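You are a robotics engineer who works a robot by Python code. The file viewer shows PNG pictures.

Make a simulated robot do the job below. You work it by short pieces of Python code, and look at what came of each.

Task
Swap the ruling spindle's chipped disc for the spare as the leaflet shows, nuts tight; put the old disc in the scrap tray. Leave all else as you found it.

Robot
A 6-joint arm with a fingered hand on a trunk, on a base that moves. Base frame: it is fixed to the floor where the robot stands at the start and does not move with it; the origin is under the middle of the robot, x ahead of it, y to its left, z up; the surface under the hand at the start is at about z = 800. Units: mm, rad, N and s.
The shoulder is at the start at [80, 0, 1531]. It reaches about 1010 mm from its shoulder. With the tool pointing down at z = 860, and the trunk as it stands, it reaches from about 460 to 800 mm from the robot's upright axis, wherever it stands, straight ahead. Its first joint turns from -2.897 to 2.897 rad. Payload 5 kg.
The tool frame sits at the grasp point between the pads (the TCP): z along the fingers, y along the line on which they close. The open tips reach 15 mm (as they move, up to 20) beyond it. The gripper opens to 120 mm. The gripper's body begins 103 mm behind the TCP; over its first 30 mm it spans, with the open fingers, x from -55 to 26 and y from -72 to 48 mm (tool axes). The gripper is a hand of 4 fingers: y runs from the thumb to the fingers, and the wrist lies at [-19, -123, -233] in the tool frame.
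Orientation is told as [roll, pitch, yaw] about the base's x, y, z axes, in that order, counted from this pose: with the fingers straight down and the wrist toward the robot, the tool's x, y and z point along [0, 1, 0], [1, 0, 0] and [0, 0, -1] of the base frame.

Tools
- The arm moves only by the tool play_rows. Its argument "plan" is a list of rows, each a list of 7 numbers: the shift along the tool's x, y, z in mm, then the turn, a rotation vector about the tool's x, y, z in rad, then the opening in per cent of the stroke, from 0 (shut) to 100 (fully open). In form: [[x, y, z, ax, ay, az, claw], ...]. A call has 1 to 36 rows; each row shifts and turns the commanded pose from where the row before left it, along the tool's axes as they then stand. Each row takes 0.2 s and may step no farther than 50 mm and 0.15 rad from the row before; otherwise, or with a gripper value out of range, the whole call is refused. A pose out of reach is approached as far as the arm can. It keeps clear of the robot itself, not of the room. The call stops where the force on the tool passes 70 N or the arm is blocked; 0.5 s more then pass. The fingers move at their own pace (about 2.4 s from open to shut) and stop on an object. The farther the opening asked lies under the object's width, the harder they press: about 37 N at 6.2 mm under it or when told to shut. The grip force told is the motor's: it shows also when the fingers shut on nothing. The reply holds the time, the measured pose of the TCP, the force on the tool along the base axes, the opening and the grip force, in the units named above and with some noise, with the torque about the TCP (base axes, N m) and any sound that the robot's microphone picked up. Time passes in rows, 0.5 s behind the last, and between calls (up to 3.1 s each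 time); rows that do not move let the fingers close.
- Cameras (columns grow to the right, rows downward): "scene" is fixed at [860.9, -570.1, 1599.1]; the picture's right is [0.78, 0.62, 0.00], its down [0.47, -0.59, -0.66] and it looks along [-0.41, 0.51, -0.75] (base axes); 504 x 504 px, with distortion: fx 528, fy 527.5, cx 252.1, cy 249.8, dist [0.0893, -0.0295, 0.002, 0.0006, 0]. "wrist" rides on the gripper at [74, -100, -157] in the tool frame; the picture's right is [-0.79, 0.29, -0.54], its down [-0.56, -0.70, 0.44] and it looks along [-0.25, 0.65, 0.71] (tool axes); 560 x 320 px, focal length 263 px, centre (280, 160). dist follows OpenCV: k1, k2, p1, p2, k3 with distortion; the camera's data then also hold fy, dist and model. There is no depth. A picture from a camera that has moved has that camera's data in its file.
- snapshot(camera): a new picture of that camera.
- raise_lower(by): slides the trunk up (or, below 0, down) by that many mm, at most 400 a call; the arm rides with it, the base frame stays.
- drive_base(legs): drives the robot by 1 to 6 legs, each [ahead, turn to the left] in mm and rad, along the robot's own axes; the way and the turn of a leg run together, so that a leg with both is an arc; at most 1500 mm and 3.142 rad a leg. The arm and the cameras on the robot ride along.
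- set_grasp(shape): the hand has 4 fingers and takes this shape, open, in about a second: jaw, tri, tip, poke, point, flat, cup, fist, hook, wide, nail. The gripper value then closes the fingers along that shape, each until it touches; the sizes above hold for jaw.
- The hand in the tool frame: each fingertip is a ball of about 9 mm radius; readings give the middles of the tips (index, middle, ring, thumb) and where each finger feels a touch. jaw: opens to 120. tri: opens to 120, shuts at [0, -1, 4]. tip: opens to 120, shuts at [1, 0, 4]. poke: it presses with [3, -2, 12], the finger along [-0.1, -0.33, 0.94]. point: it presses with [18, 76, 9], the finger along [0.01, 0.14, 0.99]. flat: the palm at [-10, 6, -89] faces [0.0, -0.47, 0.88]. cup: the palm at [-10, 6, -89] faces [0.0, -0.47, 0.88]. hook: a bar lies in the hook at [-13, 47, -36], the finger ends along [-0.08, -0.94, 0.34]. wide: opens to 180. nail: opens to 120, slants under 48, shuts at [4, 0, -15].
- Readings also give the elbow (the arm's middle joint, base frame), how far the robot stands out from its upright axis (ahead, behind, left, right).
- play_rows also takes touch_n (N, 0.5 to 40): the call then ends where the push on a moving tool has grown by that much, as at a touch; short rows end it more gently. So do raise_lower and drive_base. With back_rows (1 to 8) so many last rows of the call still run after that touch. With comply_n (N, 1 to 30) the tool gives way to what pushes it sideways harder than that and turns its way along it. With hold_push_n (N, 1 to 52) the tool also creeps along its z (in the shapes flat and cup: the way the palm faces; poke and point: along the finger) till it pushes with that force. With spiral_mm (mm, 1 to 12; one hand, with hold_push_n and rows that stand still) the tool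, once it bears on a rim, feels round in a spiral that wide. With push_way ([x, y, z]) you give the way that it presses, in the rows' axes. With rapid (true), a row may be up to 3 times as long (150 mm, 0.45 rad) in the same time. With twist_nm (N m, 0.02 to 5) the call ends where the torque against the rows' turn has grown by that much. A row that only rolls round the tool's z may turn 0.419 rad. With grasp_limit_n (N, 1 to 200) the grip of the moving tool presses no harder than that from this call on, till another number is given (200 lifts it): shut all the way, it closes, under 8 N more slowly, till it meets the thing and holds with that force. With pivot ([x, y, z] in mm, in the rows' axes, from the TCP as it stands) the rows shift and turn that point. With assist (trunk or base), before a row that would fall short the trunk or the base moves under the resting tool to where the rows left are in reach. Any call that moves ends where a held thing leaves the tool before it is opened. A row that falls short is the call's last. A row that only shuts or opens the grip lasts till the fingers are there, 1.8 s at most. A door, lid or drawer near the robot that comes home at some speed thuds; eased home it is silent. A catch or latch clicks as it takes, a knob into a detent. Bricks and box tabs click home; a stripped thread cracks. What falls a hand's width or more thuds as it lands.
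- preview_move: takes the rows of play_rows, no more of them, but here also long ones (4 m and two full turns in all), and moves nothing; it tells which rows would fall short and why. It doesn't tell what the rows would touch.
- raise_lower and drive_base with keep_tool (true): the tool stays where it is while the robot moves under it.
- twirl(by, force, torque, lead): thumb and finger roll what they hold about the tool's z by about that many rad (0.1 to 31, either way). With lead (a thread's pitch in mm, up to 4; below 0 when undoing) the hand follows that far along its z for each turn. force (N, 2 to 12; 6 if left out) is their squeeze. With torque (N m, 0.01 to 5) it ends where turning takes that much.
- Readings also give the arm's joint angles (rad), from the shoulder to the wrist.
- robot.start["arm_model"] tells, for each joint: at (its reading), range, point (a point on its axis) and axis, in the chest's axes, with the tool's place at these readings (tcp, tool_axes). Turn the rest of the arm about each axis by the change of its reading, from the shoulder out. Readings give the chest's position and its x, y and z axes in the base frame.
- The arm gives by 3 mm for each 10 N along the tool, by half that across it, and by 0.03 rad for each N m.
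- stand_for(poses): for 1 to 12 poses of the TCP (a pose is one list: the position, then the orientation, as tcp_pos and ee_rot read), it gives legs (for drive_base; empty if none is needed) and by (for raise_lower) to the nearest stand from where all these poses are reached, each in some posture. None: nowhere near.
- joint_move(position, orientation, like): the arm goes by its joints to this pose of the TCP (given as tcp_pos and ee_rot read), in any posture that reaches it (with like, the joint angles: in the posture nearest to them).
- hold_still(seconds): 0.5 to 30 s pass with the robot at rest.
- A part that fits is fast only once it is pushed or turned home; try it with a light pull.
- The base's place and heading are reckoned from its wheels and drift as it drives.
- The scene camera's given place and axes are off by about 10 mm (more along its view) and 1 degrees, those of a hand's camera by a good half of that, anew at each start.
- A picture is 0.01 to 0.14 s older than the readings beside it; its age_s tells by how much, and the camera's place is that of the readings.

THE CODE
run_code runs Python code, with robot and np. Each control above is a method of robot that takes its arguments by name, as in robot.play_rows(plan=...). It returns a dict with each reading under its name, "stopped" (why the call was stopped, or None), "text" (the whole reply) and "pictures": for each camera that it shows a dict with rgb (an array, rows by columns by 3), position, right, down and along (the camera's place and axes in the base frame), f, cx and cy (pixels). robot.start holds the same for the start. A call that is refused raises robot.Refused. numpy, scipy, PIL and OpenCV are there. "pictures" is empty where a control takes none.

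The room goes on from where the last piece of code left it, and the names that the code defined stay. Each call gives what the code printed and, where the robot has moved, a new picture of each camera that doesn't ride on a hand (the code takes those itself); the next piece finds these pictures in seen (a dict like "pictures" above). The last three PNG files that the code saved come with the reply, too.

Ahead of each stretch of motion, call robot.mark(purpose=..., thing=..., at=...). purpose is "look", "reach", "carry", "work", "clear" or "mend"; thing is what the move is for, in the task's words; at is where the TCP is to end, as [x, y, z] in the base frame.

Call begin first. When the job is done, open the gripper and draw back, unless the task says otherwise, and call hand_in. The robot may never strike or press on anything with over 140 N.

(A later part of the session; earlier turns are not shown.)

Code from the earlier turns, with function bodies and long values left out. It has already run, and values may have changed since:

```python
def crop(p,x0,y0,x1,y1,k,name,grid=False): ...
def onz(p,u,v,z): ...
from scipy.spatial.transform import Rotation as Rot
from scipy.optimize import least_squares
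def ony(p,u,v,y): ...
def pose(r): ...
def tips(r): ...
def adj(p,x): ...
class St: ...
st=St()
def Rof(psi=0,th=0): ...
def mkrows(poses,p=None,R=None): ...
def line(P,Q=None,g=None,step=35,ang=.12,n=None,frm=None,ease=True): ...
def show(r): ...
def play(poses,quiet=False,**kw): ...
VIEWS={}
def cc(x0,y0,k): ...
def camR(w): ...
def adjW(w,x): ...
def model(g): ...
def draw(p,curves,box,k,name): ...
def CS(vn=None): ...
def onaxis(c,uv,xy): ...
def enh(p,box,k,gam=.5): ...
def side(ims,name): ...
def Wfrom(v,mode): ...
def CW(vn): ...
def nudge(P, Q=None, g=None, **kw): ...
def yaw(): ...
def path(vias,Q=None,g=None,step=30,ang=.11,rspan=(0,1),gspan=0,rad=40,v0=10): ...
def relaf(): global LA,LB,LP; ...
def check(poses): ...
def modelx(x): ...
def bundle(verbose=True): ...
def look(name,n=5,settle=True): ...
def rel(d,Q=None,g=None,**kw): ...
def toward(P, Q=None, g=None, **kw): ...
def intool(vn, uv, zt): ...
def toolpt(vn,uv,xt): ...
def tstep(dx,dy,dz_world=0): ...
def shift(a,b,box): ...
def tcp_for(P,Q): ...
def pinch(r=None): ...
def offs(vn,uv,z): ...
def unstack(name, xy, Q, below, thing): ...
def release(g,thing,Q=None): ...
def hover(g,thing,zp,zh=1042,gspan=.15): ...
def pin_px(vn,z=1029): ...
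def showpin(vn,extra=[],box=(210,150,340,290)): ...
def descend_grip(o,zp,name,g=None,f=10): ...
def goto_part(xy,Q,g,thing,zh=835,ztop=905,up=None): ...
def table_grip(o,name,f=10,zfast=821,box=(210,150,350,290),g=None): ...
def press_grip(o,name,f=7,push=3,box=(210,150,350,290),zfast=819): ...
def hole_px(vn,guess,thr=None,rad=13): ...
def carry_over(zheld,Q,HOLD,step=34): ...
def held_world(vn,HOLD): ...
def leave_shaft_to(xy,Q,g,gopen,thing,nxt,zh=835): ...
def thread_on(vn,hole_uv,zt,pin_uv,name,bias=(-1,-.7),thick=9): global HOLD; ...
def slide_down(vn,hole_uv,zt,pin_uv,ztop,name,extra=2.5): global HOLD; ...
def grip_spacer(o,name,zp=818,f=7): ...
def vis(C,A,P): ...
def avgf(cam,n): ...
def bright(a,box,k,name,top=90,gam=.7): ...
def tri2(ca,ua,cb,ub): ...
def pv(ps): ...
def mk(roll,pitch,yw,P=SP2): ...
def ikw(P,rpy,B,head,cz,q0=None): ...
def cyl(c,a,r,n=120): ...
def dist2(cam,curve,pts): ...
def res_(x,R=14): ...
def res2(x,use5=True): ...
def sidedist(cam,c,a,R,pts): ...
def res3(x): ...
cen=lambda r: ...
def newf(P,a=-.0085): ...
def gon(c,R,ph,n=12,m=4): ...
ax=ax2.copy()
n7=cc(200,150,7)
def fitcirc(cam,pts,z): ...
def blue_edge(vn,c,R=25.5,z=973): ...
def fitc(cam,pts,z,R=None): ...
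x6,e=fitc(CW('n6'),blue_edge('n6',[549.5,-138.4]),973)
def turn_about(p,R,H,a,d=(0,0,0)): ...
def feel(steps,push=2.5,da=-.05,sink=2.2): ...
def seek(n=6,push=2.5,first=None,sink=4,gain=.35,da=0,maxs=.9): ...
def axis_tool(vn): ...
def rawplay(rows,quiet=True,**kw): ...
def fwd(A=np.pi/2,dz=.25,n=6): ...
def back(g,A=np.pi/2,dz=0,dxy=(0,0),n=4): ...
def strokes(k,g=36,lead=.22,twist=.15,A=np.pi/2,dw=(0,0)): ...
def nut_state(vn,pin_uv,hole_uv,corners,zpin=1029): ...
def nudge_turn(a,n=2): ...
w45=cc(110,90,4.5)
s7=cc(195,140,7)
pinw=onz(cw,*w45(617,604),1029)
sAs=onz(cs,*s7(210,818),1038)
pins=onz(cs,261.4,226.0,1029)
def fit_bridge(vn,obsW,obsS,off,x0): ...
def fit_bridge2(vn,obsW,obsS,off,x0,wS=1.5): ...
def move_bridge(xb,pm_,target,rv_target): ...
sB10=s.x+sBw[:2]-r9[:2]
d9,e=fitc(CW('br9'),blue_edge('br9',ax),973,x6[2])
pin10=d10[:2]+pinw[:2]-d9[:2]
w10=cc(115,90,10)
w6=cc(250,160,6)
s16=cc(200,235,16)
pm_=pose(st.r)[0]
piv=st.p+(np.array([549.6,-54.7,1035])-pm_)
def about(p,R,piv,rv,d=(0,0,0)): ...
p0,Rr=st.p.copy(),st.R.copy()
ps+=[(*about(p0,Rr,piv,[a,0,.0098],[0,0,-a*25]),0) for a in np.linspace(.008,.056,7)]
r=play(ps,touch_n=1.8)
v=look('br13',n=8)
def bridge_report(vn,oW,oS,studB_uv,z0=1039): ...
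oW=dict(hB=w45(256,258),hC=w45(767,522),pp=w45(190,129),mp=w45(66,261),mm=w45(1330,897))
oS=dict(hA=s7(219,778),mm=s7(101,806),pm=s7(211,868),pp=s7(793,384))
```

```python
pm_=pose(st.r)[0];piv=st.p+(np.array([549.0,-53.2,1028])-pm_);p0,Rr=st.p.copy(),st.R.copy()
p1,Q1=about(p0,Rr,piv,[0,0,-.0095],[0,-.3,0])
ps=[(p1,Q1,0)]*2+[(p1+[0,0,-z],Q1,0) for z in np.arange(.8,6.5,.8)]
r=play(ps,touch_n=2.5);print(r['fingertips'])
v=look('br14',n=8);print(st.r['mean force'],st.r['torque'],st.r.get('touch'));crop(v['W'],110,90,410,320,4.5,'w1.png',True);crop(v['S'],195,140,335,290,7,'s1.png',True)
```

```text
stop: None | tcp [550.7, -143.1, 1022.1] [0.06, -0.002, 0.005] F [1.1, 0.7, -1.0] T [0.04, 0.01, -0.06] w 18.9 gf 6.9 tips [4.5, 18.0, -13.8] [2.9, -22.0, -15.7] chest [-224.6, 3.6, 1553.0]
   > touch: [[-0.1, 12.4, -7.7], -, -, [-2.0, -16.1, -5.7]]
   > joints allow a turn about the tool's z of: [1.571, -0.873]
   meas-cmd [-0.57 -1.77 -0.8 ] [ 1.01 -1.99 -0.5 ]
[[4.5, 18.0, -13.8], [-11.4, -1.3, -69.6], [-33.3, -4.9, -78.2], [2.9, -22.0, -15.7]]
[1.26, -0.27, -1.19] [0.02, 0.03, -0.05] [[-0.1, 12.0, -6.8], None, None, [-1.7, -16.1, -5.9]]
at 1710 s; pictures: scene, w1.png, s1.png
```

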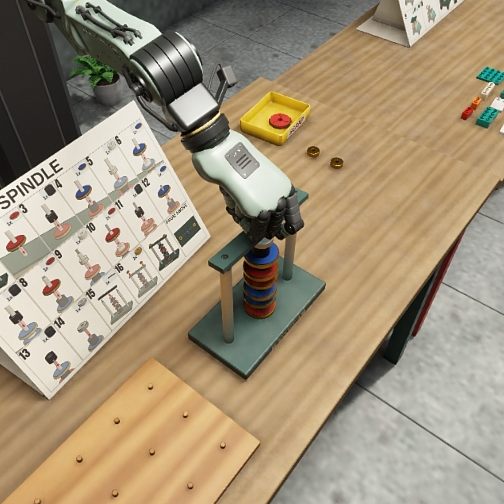

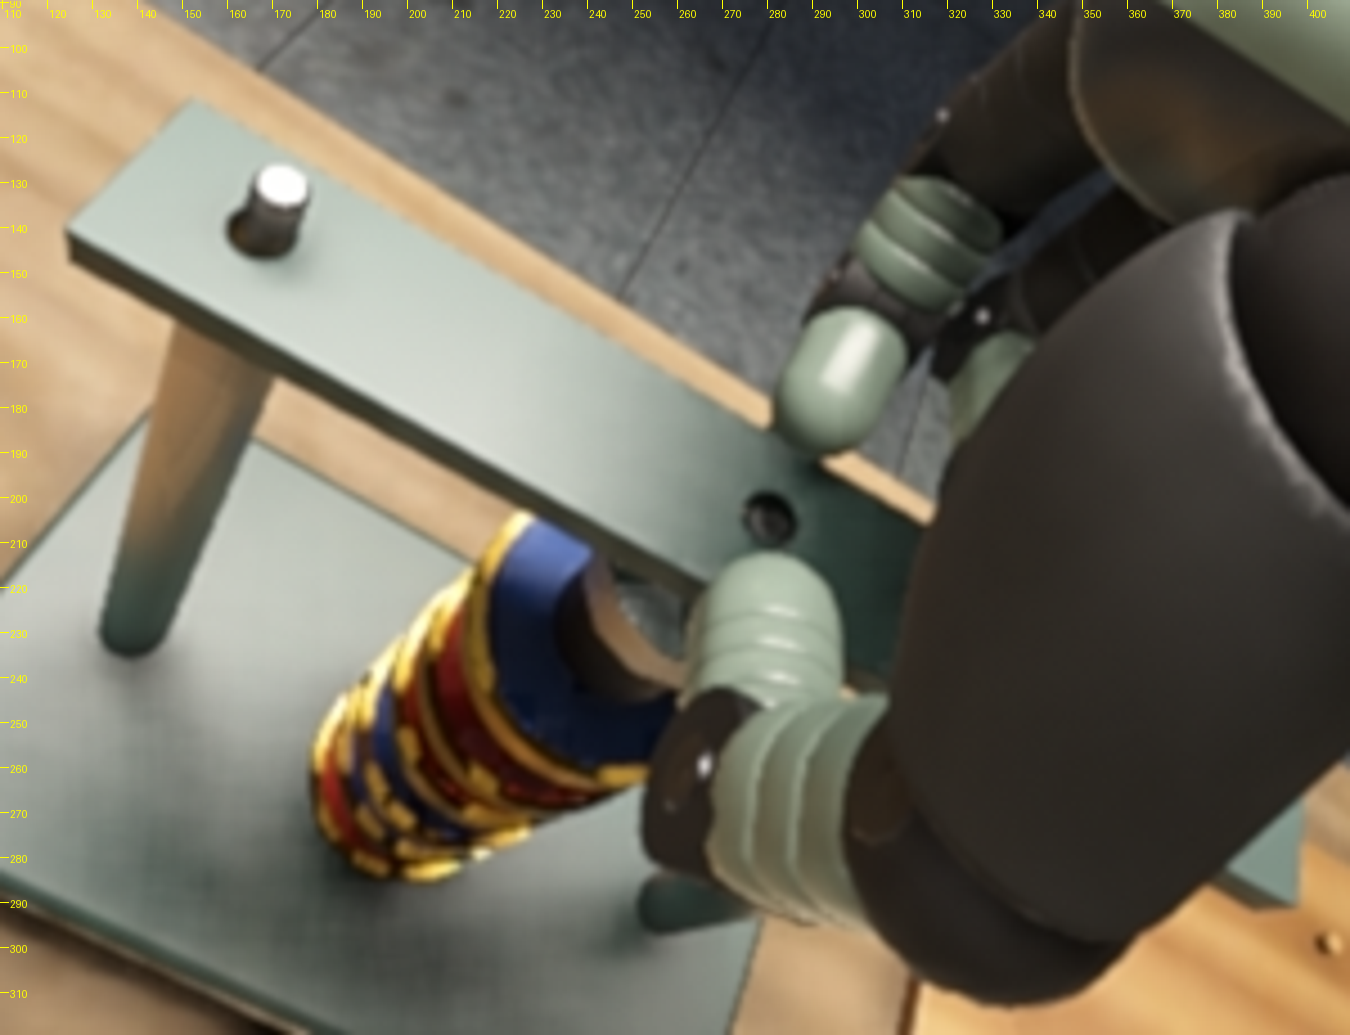

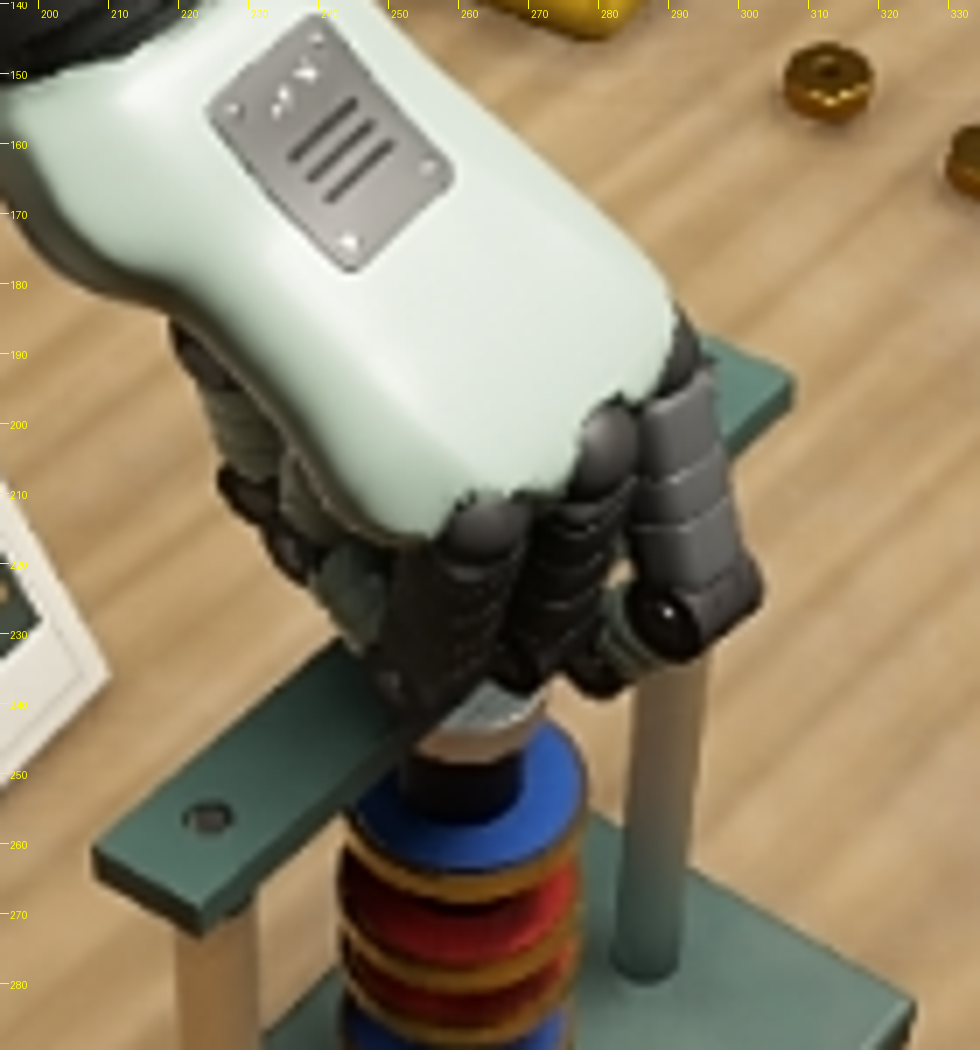

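```python
r=play(line(st.p+[.4,0,-6.6],step=1),touch_n=3.5)
release(32,'bridge')
v=look('br15',n=8,settle=False);crop(v['W'],110,90,410,320,4.5,'w1.png',True);crop(v['S'],195,140,335,290,7,'s1.png',True)
```

```text
stop: None | tcp [550.9, -142.2, 1016.3] [0.06, -0.002, 0.005] F [0.0, 0.3, 0.1] T [0.01, -0.03, -0.05] w 18.9 gf 7.2 tips [4.5, 18.0, -13.8] [2.9, -22.0, -15.7] chest [-225.0, 3.7, 1553.0]
   > touch: [[-0.3, 11.8, -6.9], -, -, [-1.3, -15.8, -5.8]]
   > joints allow a turn about the tool's z of: [1.571, -0.873]
   meas-cmd [-0.77 -0.87  0.  ] [ 1.01 -1.99 -0.5 ]
at 1714 s; pictures: scene, w1.png, s1.png
```

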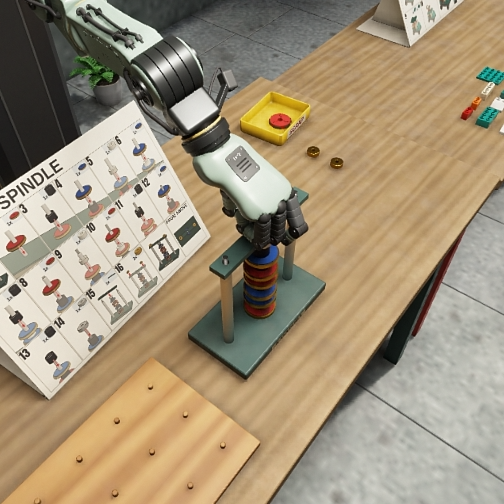

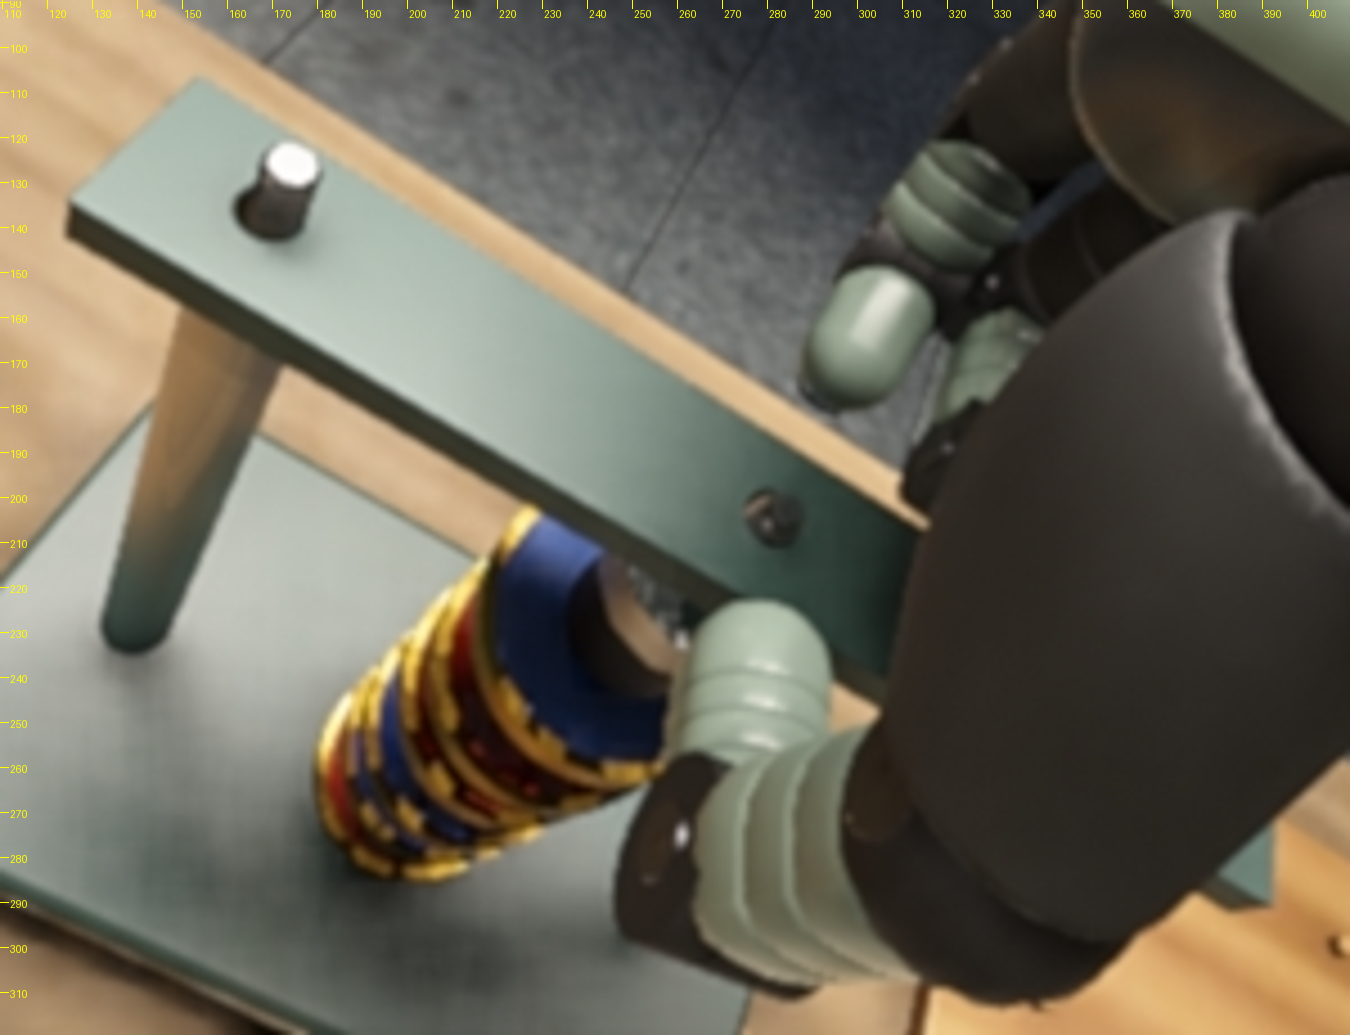

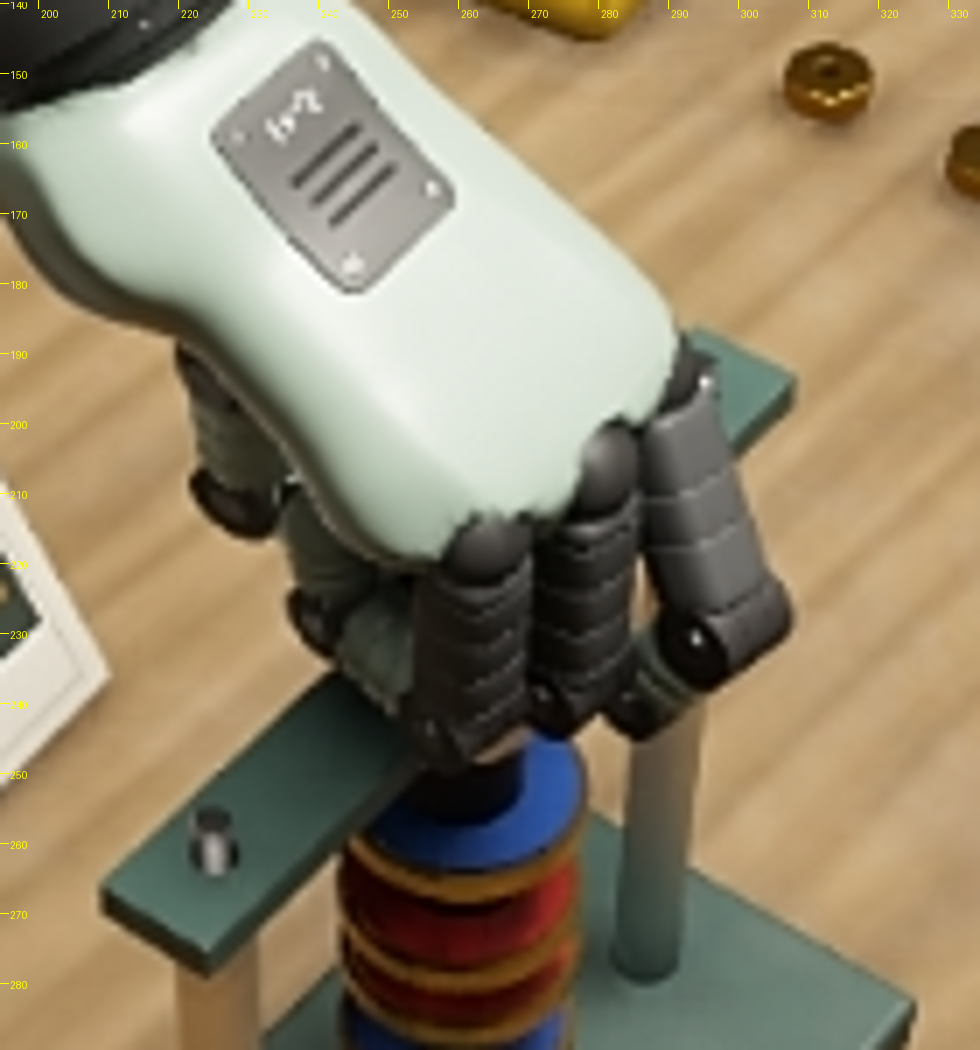

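```python
NB=newf([440,302]);NA=newf([376,305]);PINN=np.array([3.6,-1.0,-15])
def hover_path(xy,yw,g,zt=816):
    Q=Rof(yw,0);T=np.r_[xy,zt+15]-Q@PINN
    ps=path([[st.p[0],st.p[1],1075],[500,40,1078],[T[0],T[1],930],T],Q,g,step=38,rspan=(.15,.8),rad=[22,80,60],v0=10)
    return ps,T,Q
for yw in (.3,.45,.6,.75):
    ps,T,Q=hover_path(NB,yw,33);print(yw,pv(ps+line(T+[0,0,-24],frm=ps[-1],n=3))[:90])
ps,T,Q=hover_path(NB,.55,33);print(np.array([p[0] for p in ps])[:9].round())
if check(ps):
    robot.mark(purpose='reach',thing='bridge nut',at=[*map(float,NB),795.])
    play(ps);v=look('m1',n=8);crop(v['W'],220,150,340,280,8,'w1.png',True);crop(v['S'],195,170,335,350,6,'s1.png')
```

```text
0.3 every row is in reach
0.45 every row is in reach
0.6 would fall short: row 23 (row 23: the arm is stretched; short by 4.0 mm and 0.0 rad; the l
0.75 would fall short: row 22, 23 (row 22: the arm is stretched; short by 4.0 mm and 0.0 rad; t
[[ 552. -141. 1030.]
 [ 552. -141. 1050.]
 [ 549. -131. 1073.]
 [ 540.  -99. 1076.]
 [ 529.  -63. 1076.]
 [ 519.  -27. 1077.]
 [ 509.    9. 1074.]
 [ 500.   44. 1066.]
 [ 492.   79. 1053.]]
20 rows; leaflet clearance 151 ik 0.0 every row is in reach
stop: None | tcp [444.7, 294.4, 819.9] [0.001, -0.004, 0.554] F [0.2, -1.0, 0.3] T [0.03, 0.0, 0.04] w 39.4 gf 0.0 tips [3.0, 29.1, -15.1] [2.8, -29.5, -17.2] chest [-224.7, 4.0, 1553.0]
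   > joints allow a turn about the tool's z of: [0.698, -0.175]
   meas-cmd [-0.58  0.62  3.9 ] [ 2.95 -2.88  4.  ]
at 1719 s; pictures: scene, w1.png, s1.png
```

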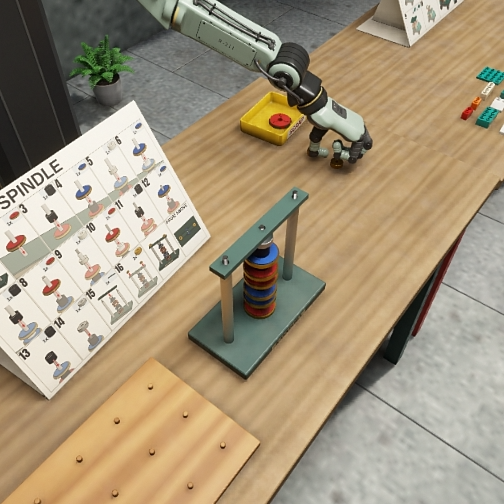

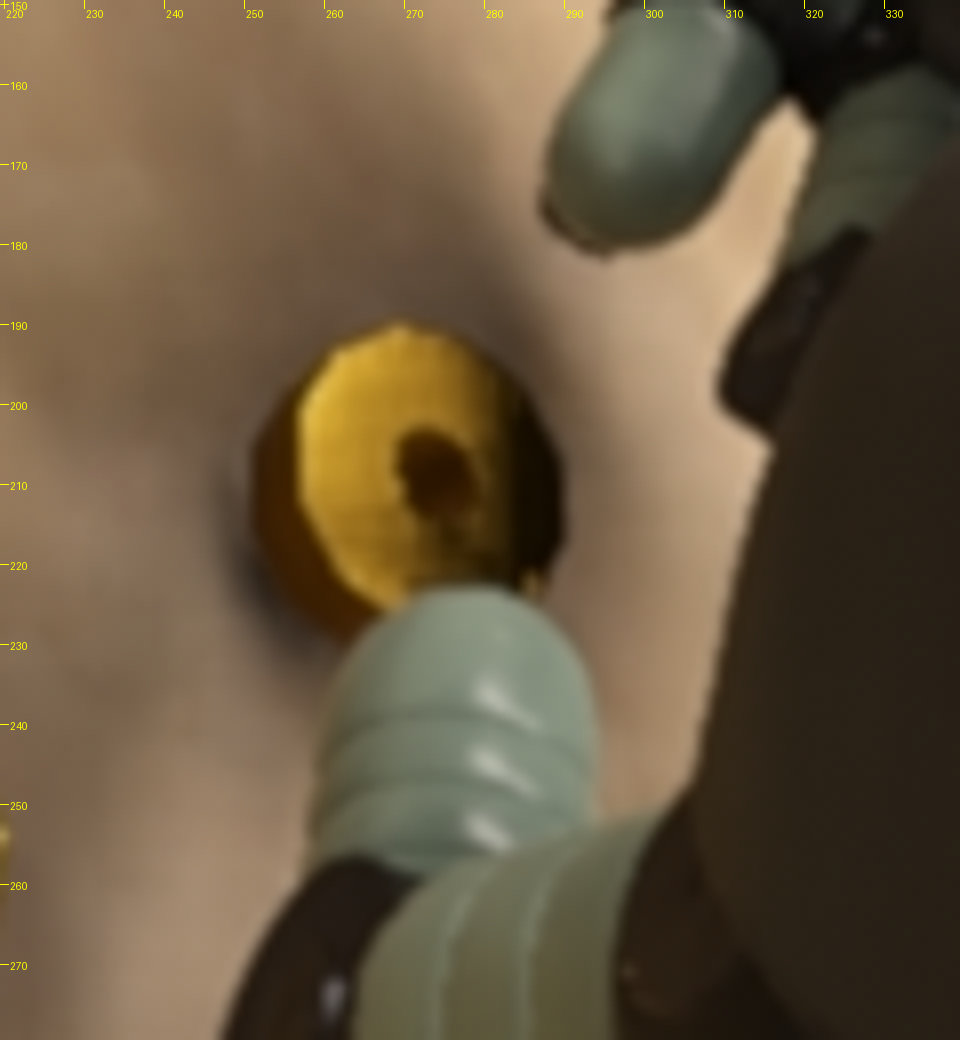

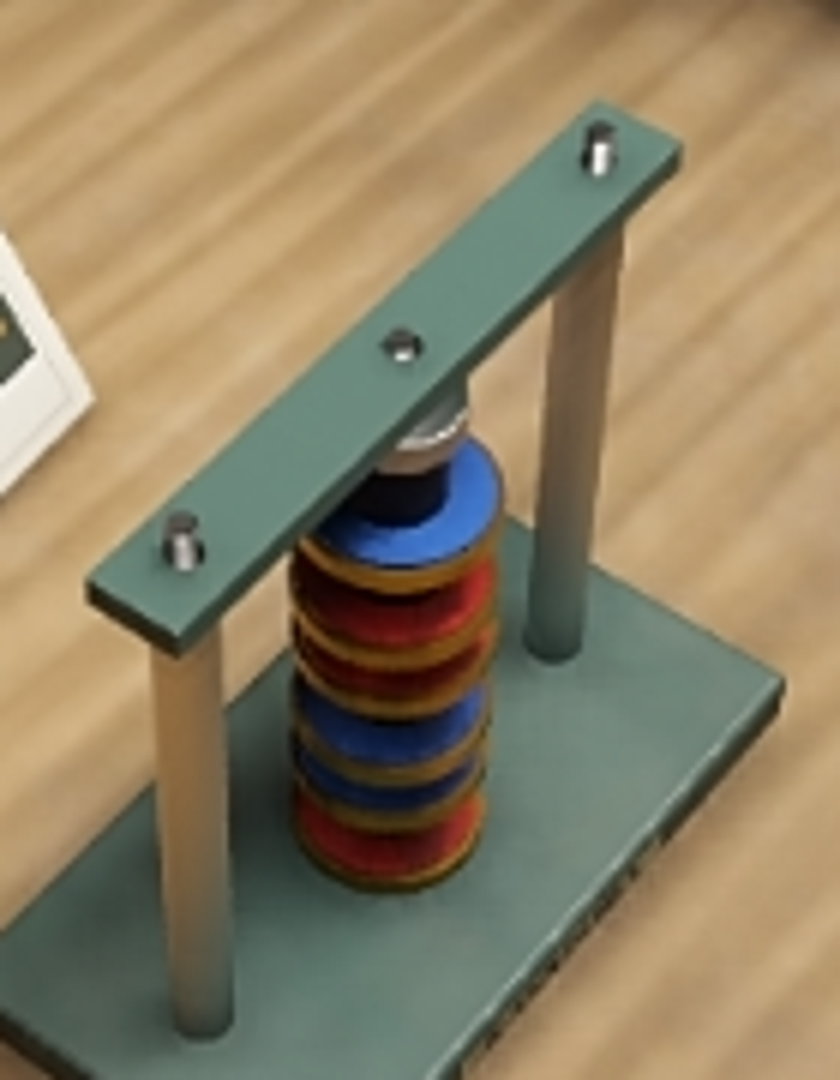

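```python
q8=cc(220,150,8)
def nut_on_table(vn,hole,corners,z=812.5):
    cw=CW(vn);h=onz(cw,*hole,z);C=np.array([onz(cw,*c,z) for c in corners])[:,:2]
    s=least_squares(lambda x:np.linalg.norm(C-x[:2],axis=1)-x[2],[*h[:2],14]);d=C-s.x[:2];ang=np.arctan2(d[:,1],d[:,0]);ph=np.angle(np.exp(12j*ang).mean())/12
    print('hole',h,'ring',s.x,'corner phase',ph,ang%(np.pi/6));return np.r_[(h[:2]+s.x[:2])/2,z],ph
hB_,ph=nut_on_table('m1',q8(437,470),[q8(*p) for p in [(400,322),(335,350),(298,408),(302,500),(342,578),(465,340),(560,465),(563,545)]])
fl=ph+np.pi/12;yw=fl+np.round((.4-fl)/(np.pi/6))*np.pi/6;print('yaw',yw)
def plan_down(h,yw,vn):
    p_,R_=pose(VIEWS[vn]['r']);Q=Rot.from_euler('z',yw-VIEWS[vn]['r']['ee_rot'][2]).as_matrix()@st.R
    T=st.p+(h-(p_+R_@PINN))+st.R@PINN-Q@PINN;return T,Q
T,Q=plan_down(hB_,yw,'m1');print(T-st.p,pv(line(T+[0,0,12],Q,33,n=2)+line(T+[0,0,-6],Q,33,n=3)))
```

```text
hole [445.67 297.14 812.5 ] ring [445.21 296.98  14.74] corner phase 0.16174822300671346 [0.13 0.17 0.16 0.23 0.23 0.16 0.12 0.1 ]
yaw 0.4235476108058629
[  3.37   0.03 -22.3 ] would fall short: row 5 (row 5: the arm is stretched; short by 5.0 mm and 0.017 rad; the last pose is in reach with the trunk moved by -100.0 mm; with assist the robot lo
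at 1719 s; pictures: scene
```

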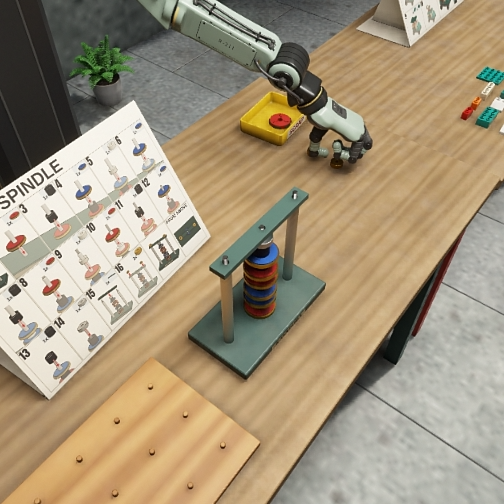

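```python
def nail_grip(name,f=6,push=3.5,depth=14):
    pc=st.p.copy();Rc=st.R.copy()
    r=play(rel([0,0,-depth],step=1.5),touch_n=1.5)
    v=look(name+'a',n=4,settle=False);crop(v['W'],240,150,340,260,8,'w0.png',True)
    r=play([(st.p,st.R,st.g)]*1+[(st.p,st.R,0)]*6,grasp_limit_n=f,hold_push_n=push);print(r['fingertips'])
    st.p=np.r_[pc[:2],st.p[2]];st.R=Rc
    v=look(name+'b',n=4,settle=False);crop(v['W'],240,150,340,260,8,'w1.png',True)
play(line([T[0],T[1],st.p[2]-3],Q,33,n=2),quiet=True)
r=robot.raise_lower(by=-14);st.r=r;st.p=pose(r)[0];CH=np.array(r['chest position']);show(r)
nail_grip('m2')
robot.mark(purpose='carry',thing='bridge nut',at=[549.3,-54.,1028.])
if 20<st.r['gripper_width']<30:
    r=play(rel([0,0,14],step=5));print(r['fingertips'])
    v=look('m3',n=6,settle=False);crop(v['W'],240,150,340,260,8,'w2.png',True)
```

```text
stop: None | tcp [447.7, 293.5, 801.4] [0.003, 0.0, 0.427] F [0.2, 0.0, -1.0] T [-0.03, -0.01, 0.03] w 39.4 gf 0.0 tips [3.0, 29.1, -15.1] [2.8, -29.5, -17.2] chest [-225.0, 4.5, 1538.9]
stop: stopped in row 8: the force on the tool changed by as much as was asked; the commanded pose now lies on the row's line, as far along as the tool got | tcp [446.2, 295.0, 794.1] [0.003, -0.002, 0.427] F [-1.0, -0.5, 1.8] T [0.05, -0.04, 0.0] w 39.5 gf 0.1 tips [3.0, 29.1, -15.1] [2.8, -29.5, -17.2] chest [-225.8, 3.5, 1539.4]
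   > touch: [[8.7, 24.1, -5.3], -, -, -]
   > joints allow a turn about the tool's z of: [0.0, 0.0]
   > stopped in row 8: the force on the tool changed by as much as was asked; the commanded pose now lies on the row's line, as far along as the tool got
   meas-cmd [0. 0. 0.] [0. 0. 0.]
stop: None | tcp [447.7, 295.0, 792.9] [0.003, -0.002, 0.427] F [-0.4, -1.1, 2.9] T [-0.01, -0.01, -0.03] w 23.7 gf 5.8 tips [3.7, 19.4, -14.8] [3.1, -23.5, -16.1] chest [-225.9, 3.3, 1539.4]
   > mean force: [0.19, -0.33, 2.64]
   > touch: [[5.5, 14.3, -13.3], -, -, [3.1, -14.9, -15.9]]
   > joints allow a turn about the tool's z of: [0.0, 0.0]
   meas-cmd [0. 0. 0.] [0. 0. 0.]
[[3.7, 19.4, -14.8], [-10.6, -2.8, -68.5], [-33.0, -5.9, -76.8], [3.1, -23.5, -16.1]]
stop: None | tcp [446.1, 294.6, 806.3] [0.003, 0.0, 0.427] F [0.2, 0.8, -1.4] T [-0.01, -0.01, 0.01] w 22.9 gf 6.3 tips [3.7, 19.4, -14.8] [3.1, -23.5, -16.1] chest [-224.8, 2.6, 1539.5]
   > touch: [[4.5, 14.0, -15.0], -, -, [2.8, -14.9, -15.4]]
   > joints allow a turn about the tool's z of: [0.698, -0.349]
   meas-cmd [-1.6  1.1 -0.6] [2.73 1.23 5.45]
[[3.7, 19.4, -14.8], [-10.6, -2.8, -68.5], [-33.6, -5.0, -77.8], [3.1, -23.5, -16.1]]
at 1726 s; pictures: scene, w0.png, w1.png, w2.png
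```

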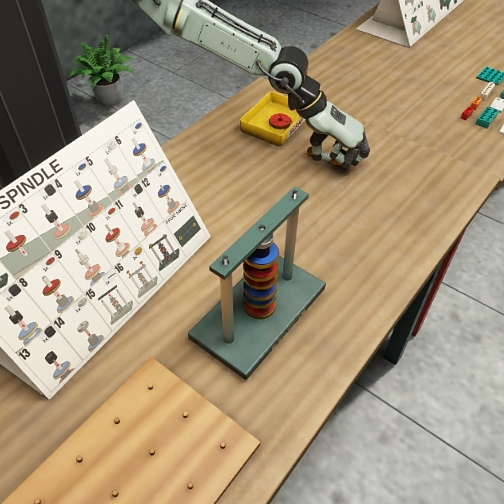

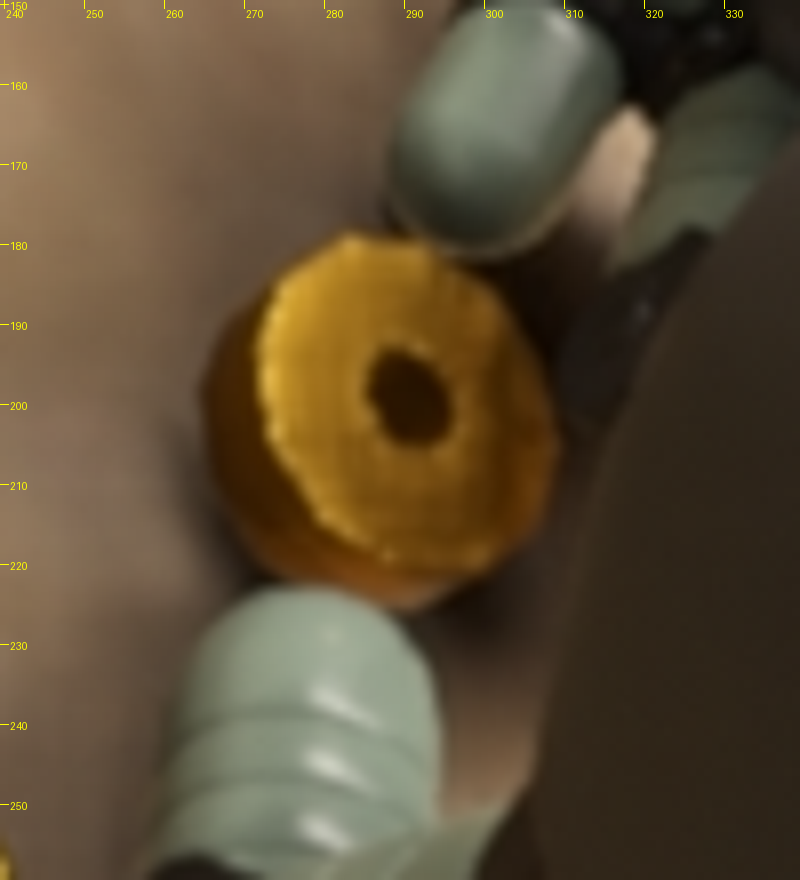

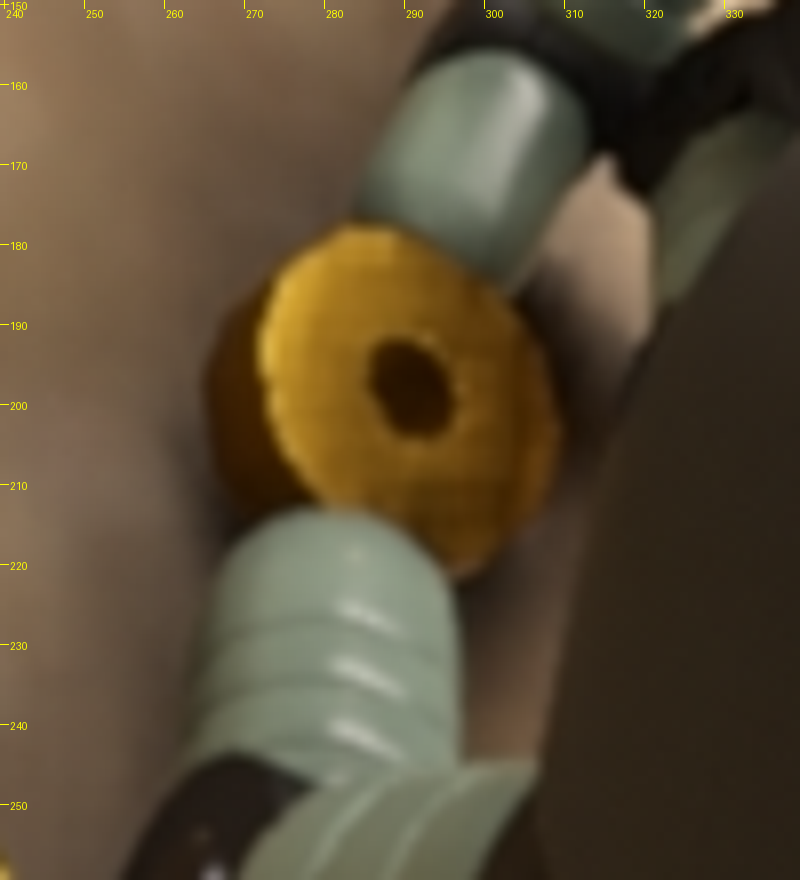

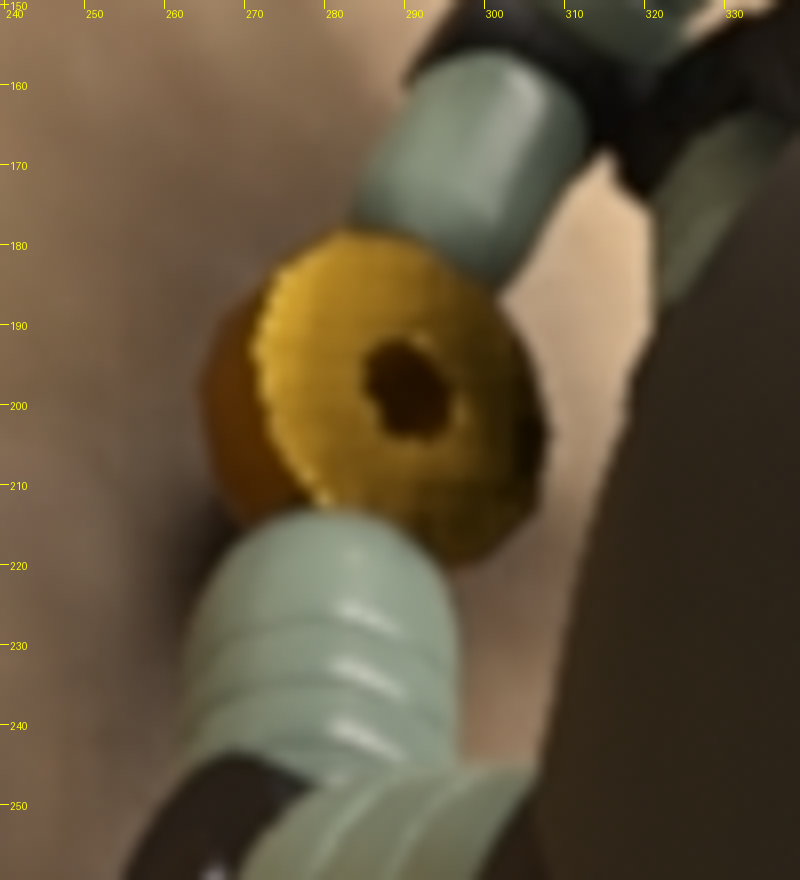

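```python
ZT=-19.2;u8=cc(240,150,8);HOLD=intool('m3',u8(406,389),ZT);print(HOLD)
SB=np.array([549.3,-54.]);SA=np.array([549.9,-222.3])
def carry_to(xy,zheld,Q,step=28):
    T=np.array([*xy,zheld])-Q@HOLD
    ps=path([[st.p[0],st.p[1],950],[(st.p[0]+T[0])/2-10,(st.p[1]+T[1])/2+20,T[2]+8],T],Q,0,step=step,rspan=(.2,.9),rad=[60,90],v0=6)
    if not check(ps): raise Exception('path')
    return play(ps)
carry_to(SB,1090,Rof(.2,0))
v=look('m4',n=10);crop(v['W'],200,150,340,290,7,'w1.png',True);crop(v['S'],255,130,335,230,8,'s1.png',True)
```

```text
[  4.47  -0.91 -19.2 ]
22 rows; leaflet clearance 150 ik 0.0 every row is in reach
stop: None | tcp [551.5, -58.5, 1069.4] [-0.001, -0.004, 0.202] F [0.2, -0.3, -1.2] T [0.03, 0.01, 0.01] w 22.8 gf 5.8 tips [3.7, 19.4, -14.8] [3.1, -23.5, -16.1] chest [-224.7, 2.1, 1539.5]
   > touch: [[3.8, 14.6, -15.2], -, -, [3.3, -15.7, -16.0]]
   > joints allow a turn about the tool's z of: [1.92, -1.047]
   meas-cmd [ 0.42 -0.3  -1.4 ] [-0.18 -4.12  2.  ]
at 1731 s; pictures: scene, w1.png, s1.png
```

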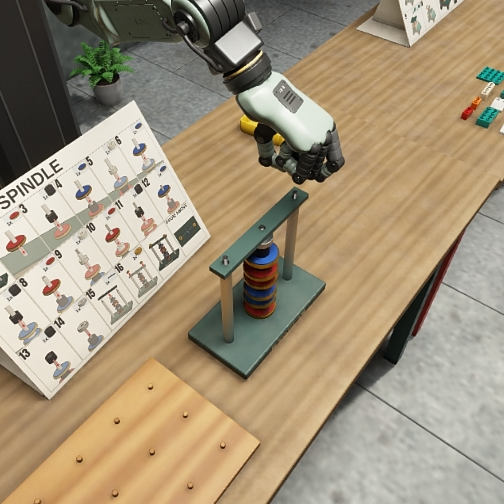

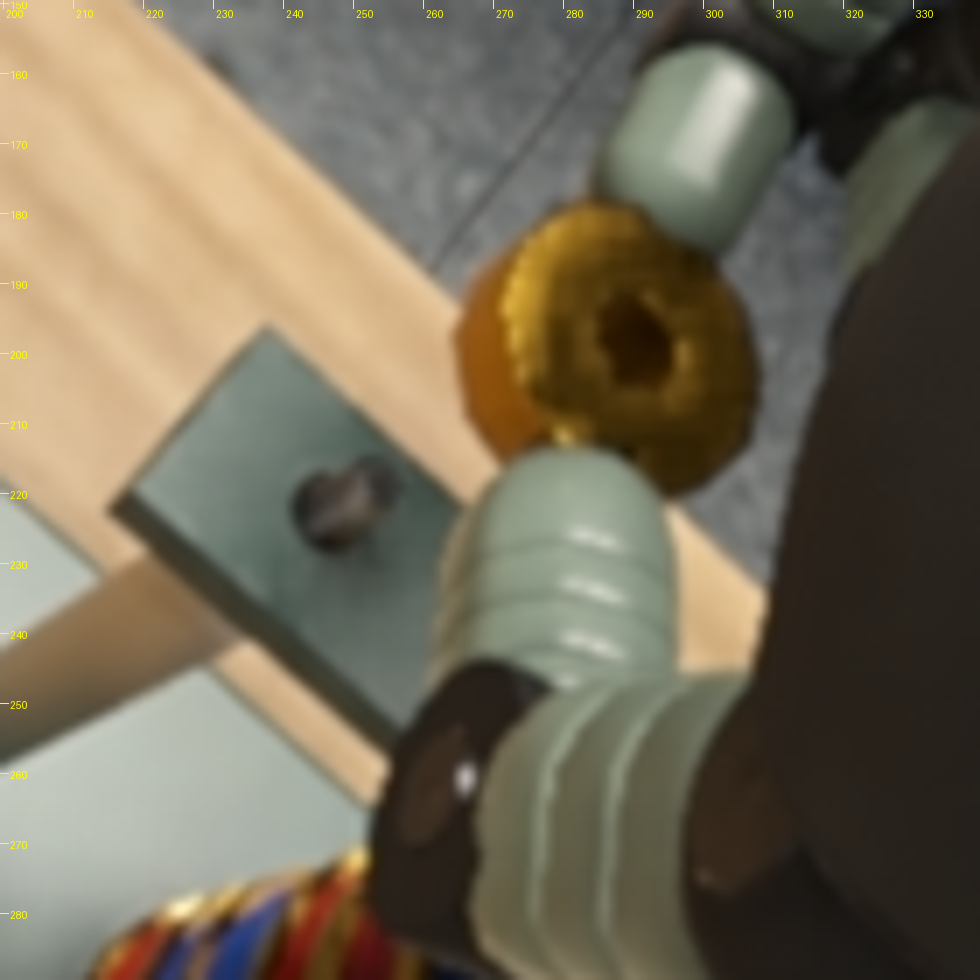

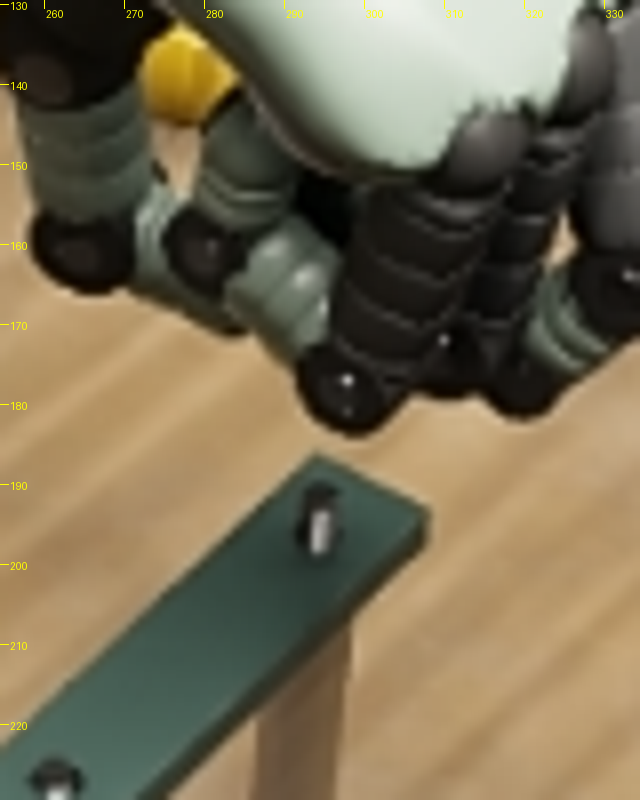

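```python
def approach_stud(vn,hole,stud,refs,name,TH=11.5):
    global HOLD,REL
    HOLD=intool(vn,hole,ZT);hw=held_world(vn,HOLD);cw=CW(vn);sw=onz(cw,*stud,1038)
    REL=[sw[:2]-onz(cw,*u,1028)[:2] for u in refs];print('hold',HOLD,'held',hw,'stud',sw,REL)
    o=sw-hw;p0=st.p.copy();dz=1038+3+TH-hw[2]
    play(path([p0+[o[0],o[1],dz*.5],p0+[o[0],o[1],dz]],None,0,step=12,rad=10,v0=5))
    v=look(name,n=12);crop(v['W'],215,160,325,260,9,'w1.png',True)
approach_stud('m4',n7(635,342),n7(376,481),[n7(267,323),n7(130,486)],'m5')
```

```text
hold [  4.45  -1.08 -19.2 ] held [ 550.36  -54.24 1088.39] stud [ 550.61  -52.76 1038.  ] [array([-11.8 , -20.04]), array([ 15.29, -20.17])]
stop: None | tcp [550.6, -56.4, 1032.4] [0.006, 0.0, 0.203] F [0.3, 0.7, -0.6] T [0.01, 0.0, 0.0] w 22.8 gf 5.8 tips [3.7, 19.4, -14.8] [3.1, -23.5, -16.1] chest [-224.8, 2.3, 1539.5]
   > touch: [[3.6, 14.0, -16.2], -, -, [3.7, -15.0, -15.4]]
   > joints allow a turn about the tool's z of: [1.92, -1.047]
   meas-cmd [-0.73  0.32 -2.51] [5.88 1.2  3.  ]
at 1733 s; pictures: scene, w1.png
```

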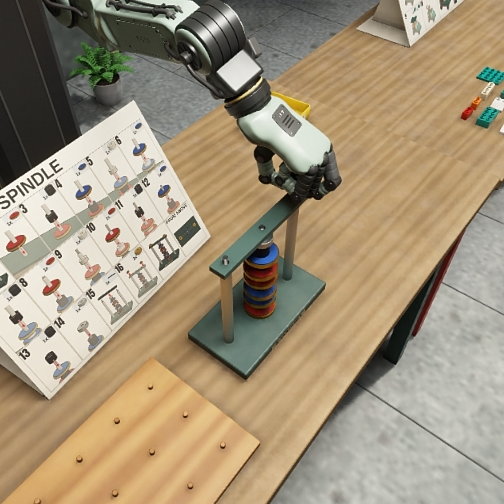

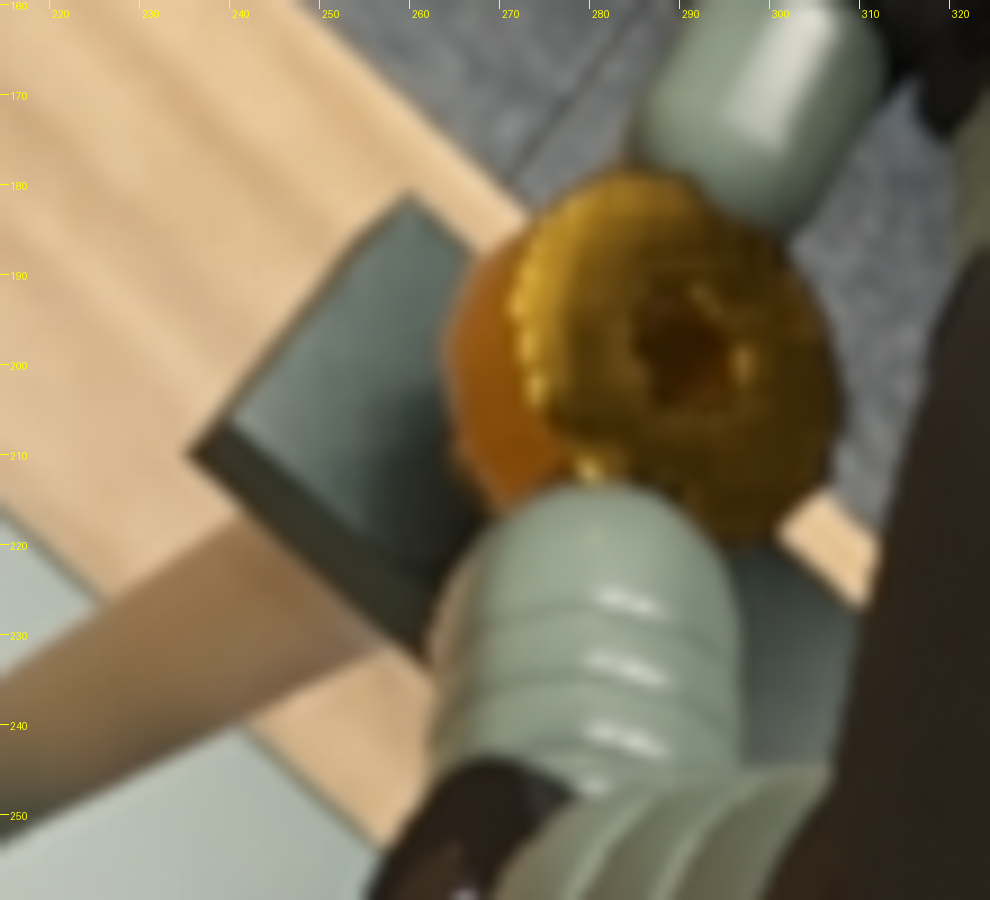

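```python
v9=cc(215,160,9)
def stud_offset(vn,refs):
    cw=CW(vn);hw=held_world(vn,HOLD);s=np.array([onz(cw,*u,1028)[:2]+d for u,d in zip(refs,REL)]);print('stud',s,'held',hw,'offset',s.mean(0)-hw[:2]);return s.mean(0)-hw[:2]
o=stud_offset('m5',[v9(410,190),v9(223,418)])
robot.mark(purpose='work',thing='bridge nut',at=[549.3,-54.,1026.])
p0=st.p+[o[0],o[1],0]
ps=line(p0+[0,0,-.5],n=1);ps+=line(p0+[0,0,-10],frm=ps[-1],step=1)
r=play(ps,touch_n=1.5);print('nut top',(pose(r)[0]+pose(r)[1]@HOLD))
v=look('m6',n=10);print(st.r['mean force']);crop(v['W'],215,160,325,260,9,'w1.png',True)
```

```text
stud [[548.93 -52.72]
 [548.54 -52.49]] held [ 548.87  -52.48 1051.93] offset [-0.13 -0.13]
stop: stopped in row 8: the force on the tool changed by as much as was asked; the commanded pose now lies on the row's line, as far along as the tool got | tcp [552.0, -57.0, 1026.3] [0.006, 0.002, 0.203] F [0.2, 0.3, -1.6] T [0.01, 0.02, 0.01] w 20.4 gf 6.1 tips [3.5, 19.6, -15.0] [2.8, -21.1, -16.9] chest [-224.6, 2.3, 1539.5]
   > touch: [[3.4, 13.0, -14.9], -, -, [3.1, -14.9, -16.9]]
   > joints allow a turn about the tool's z of: [1.745, -0.873]
   > stopped in row 8: the force on the tool changed by as much as was asked; the commanded pose now lies on the row's line, as far along as the tool got
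   meas-cmd [0. 0. 0.] [0. 0. 0.]
nut top [ 550.1   -52.97 1045.53]
[0.08, 0.14, -1.17]
at 1735 s; pictures: scene, w1.png
```

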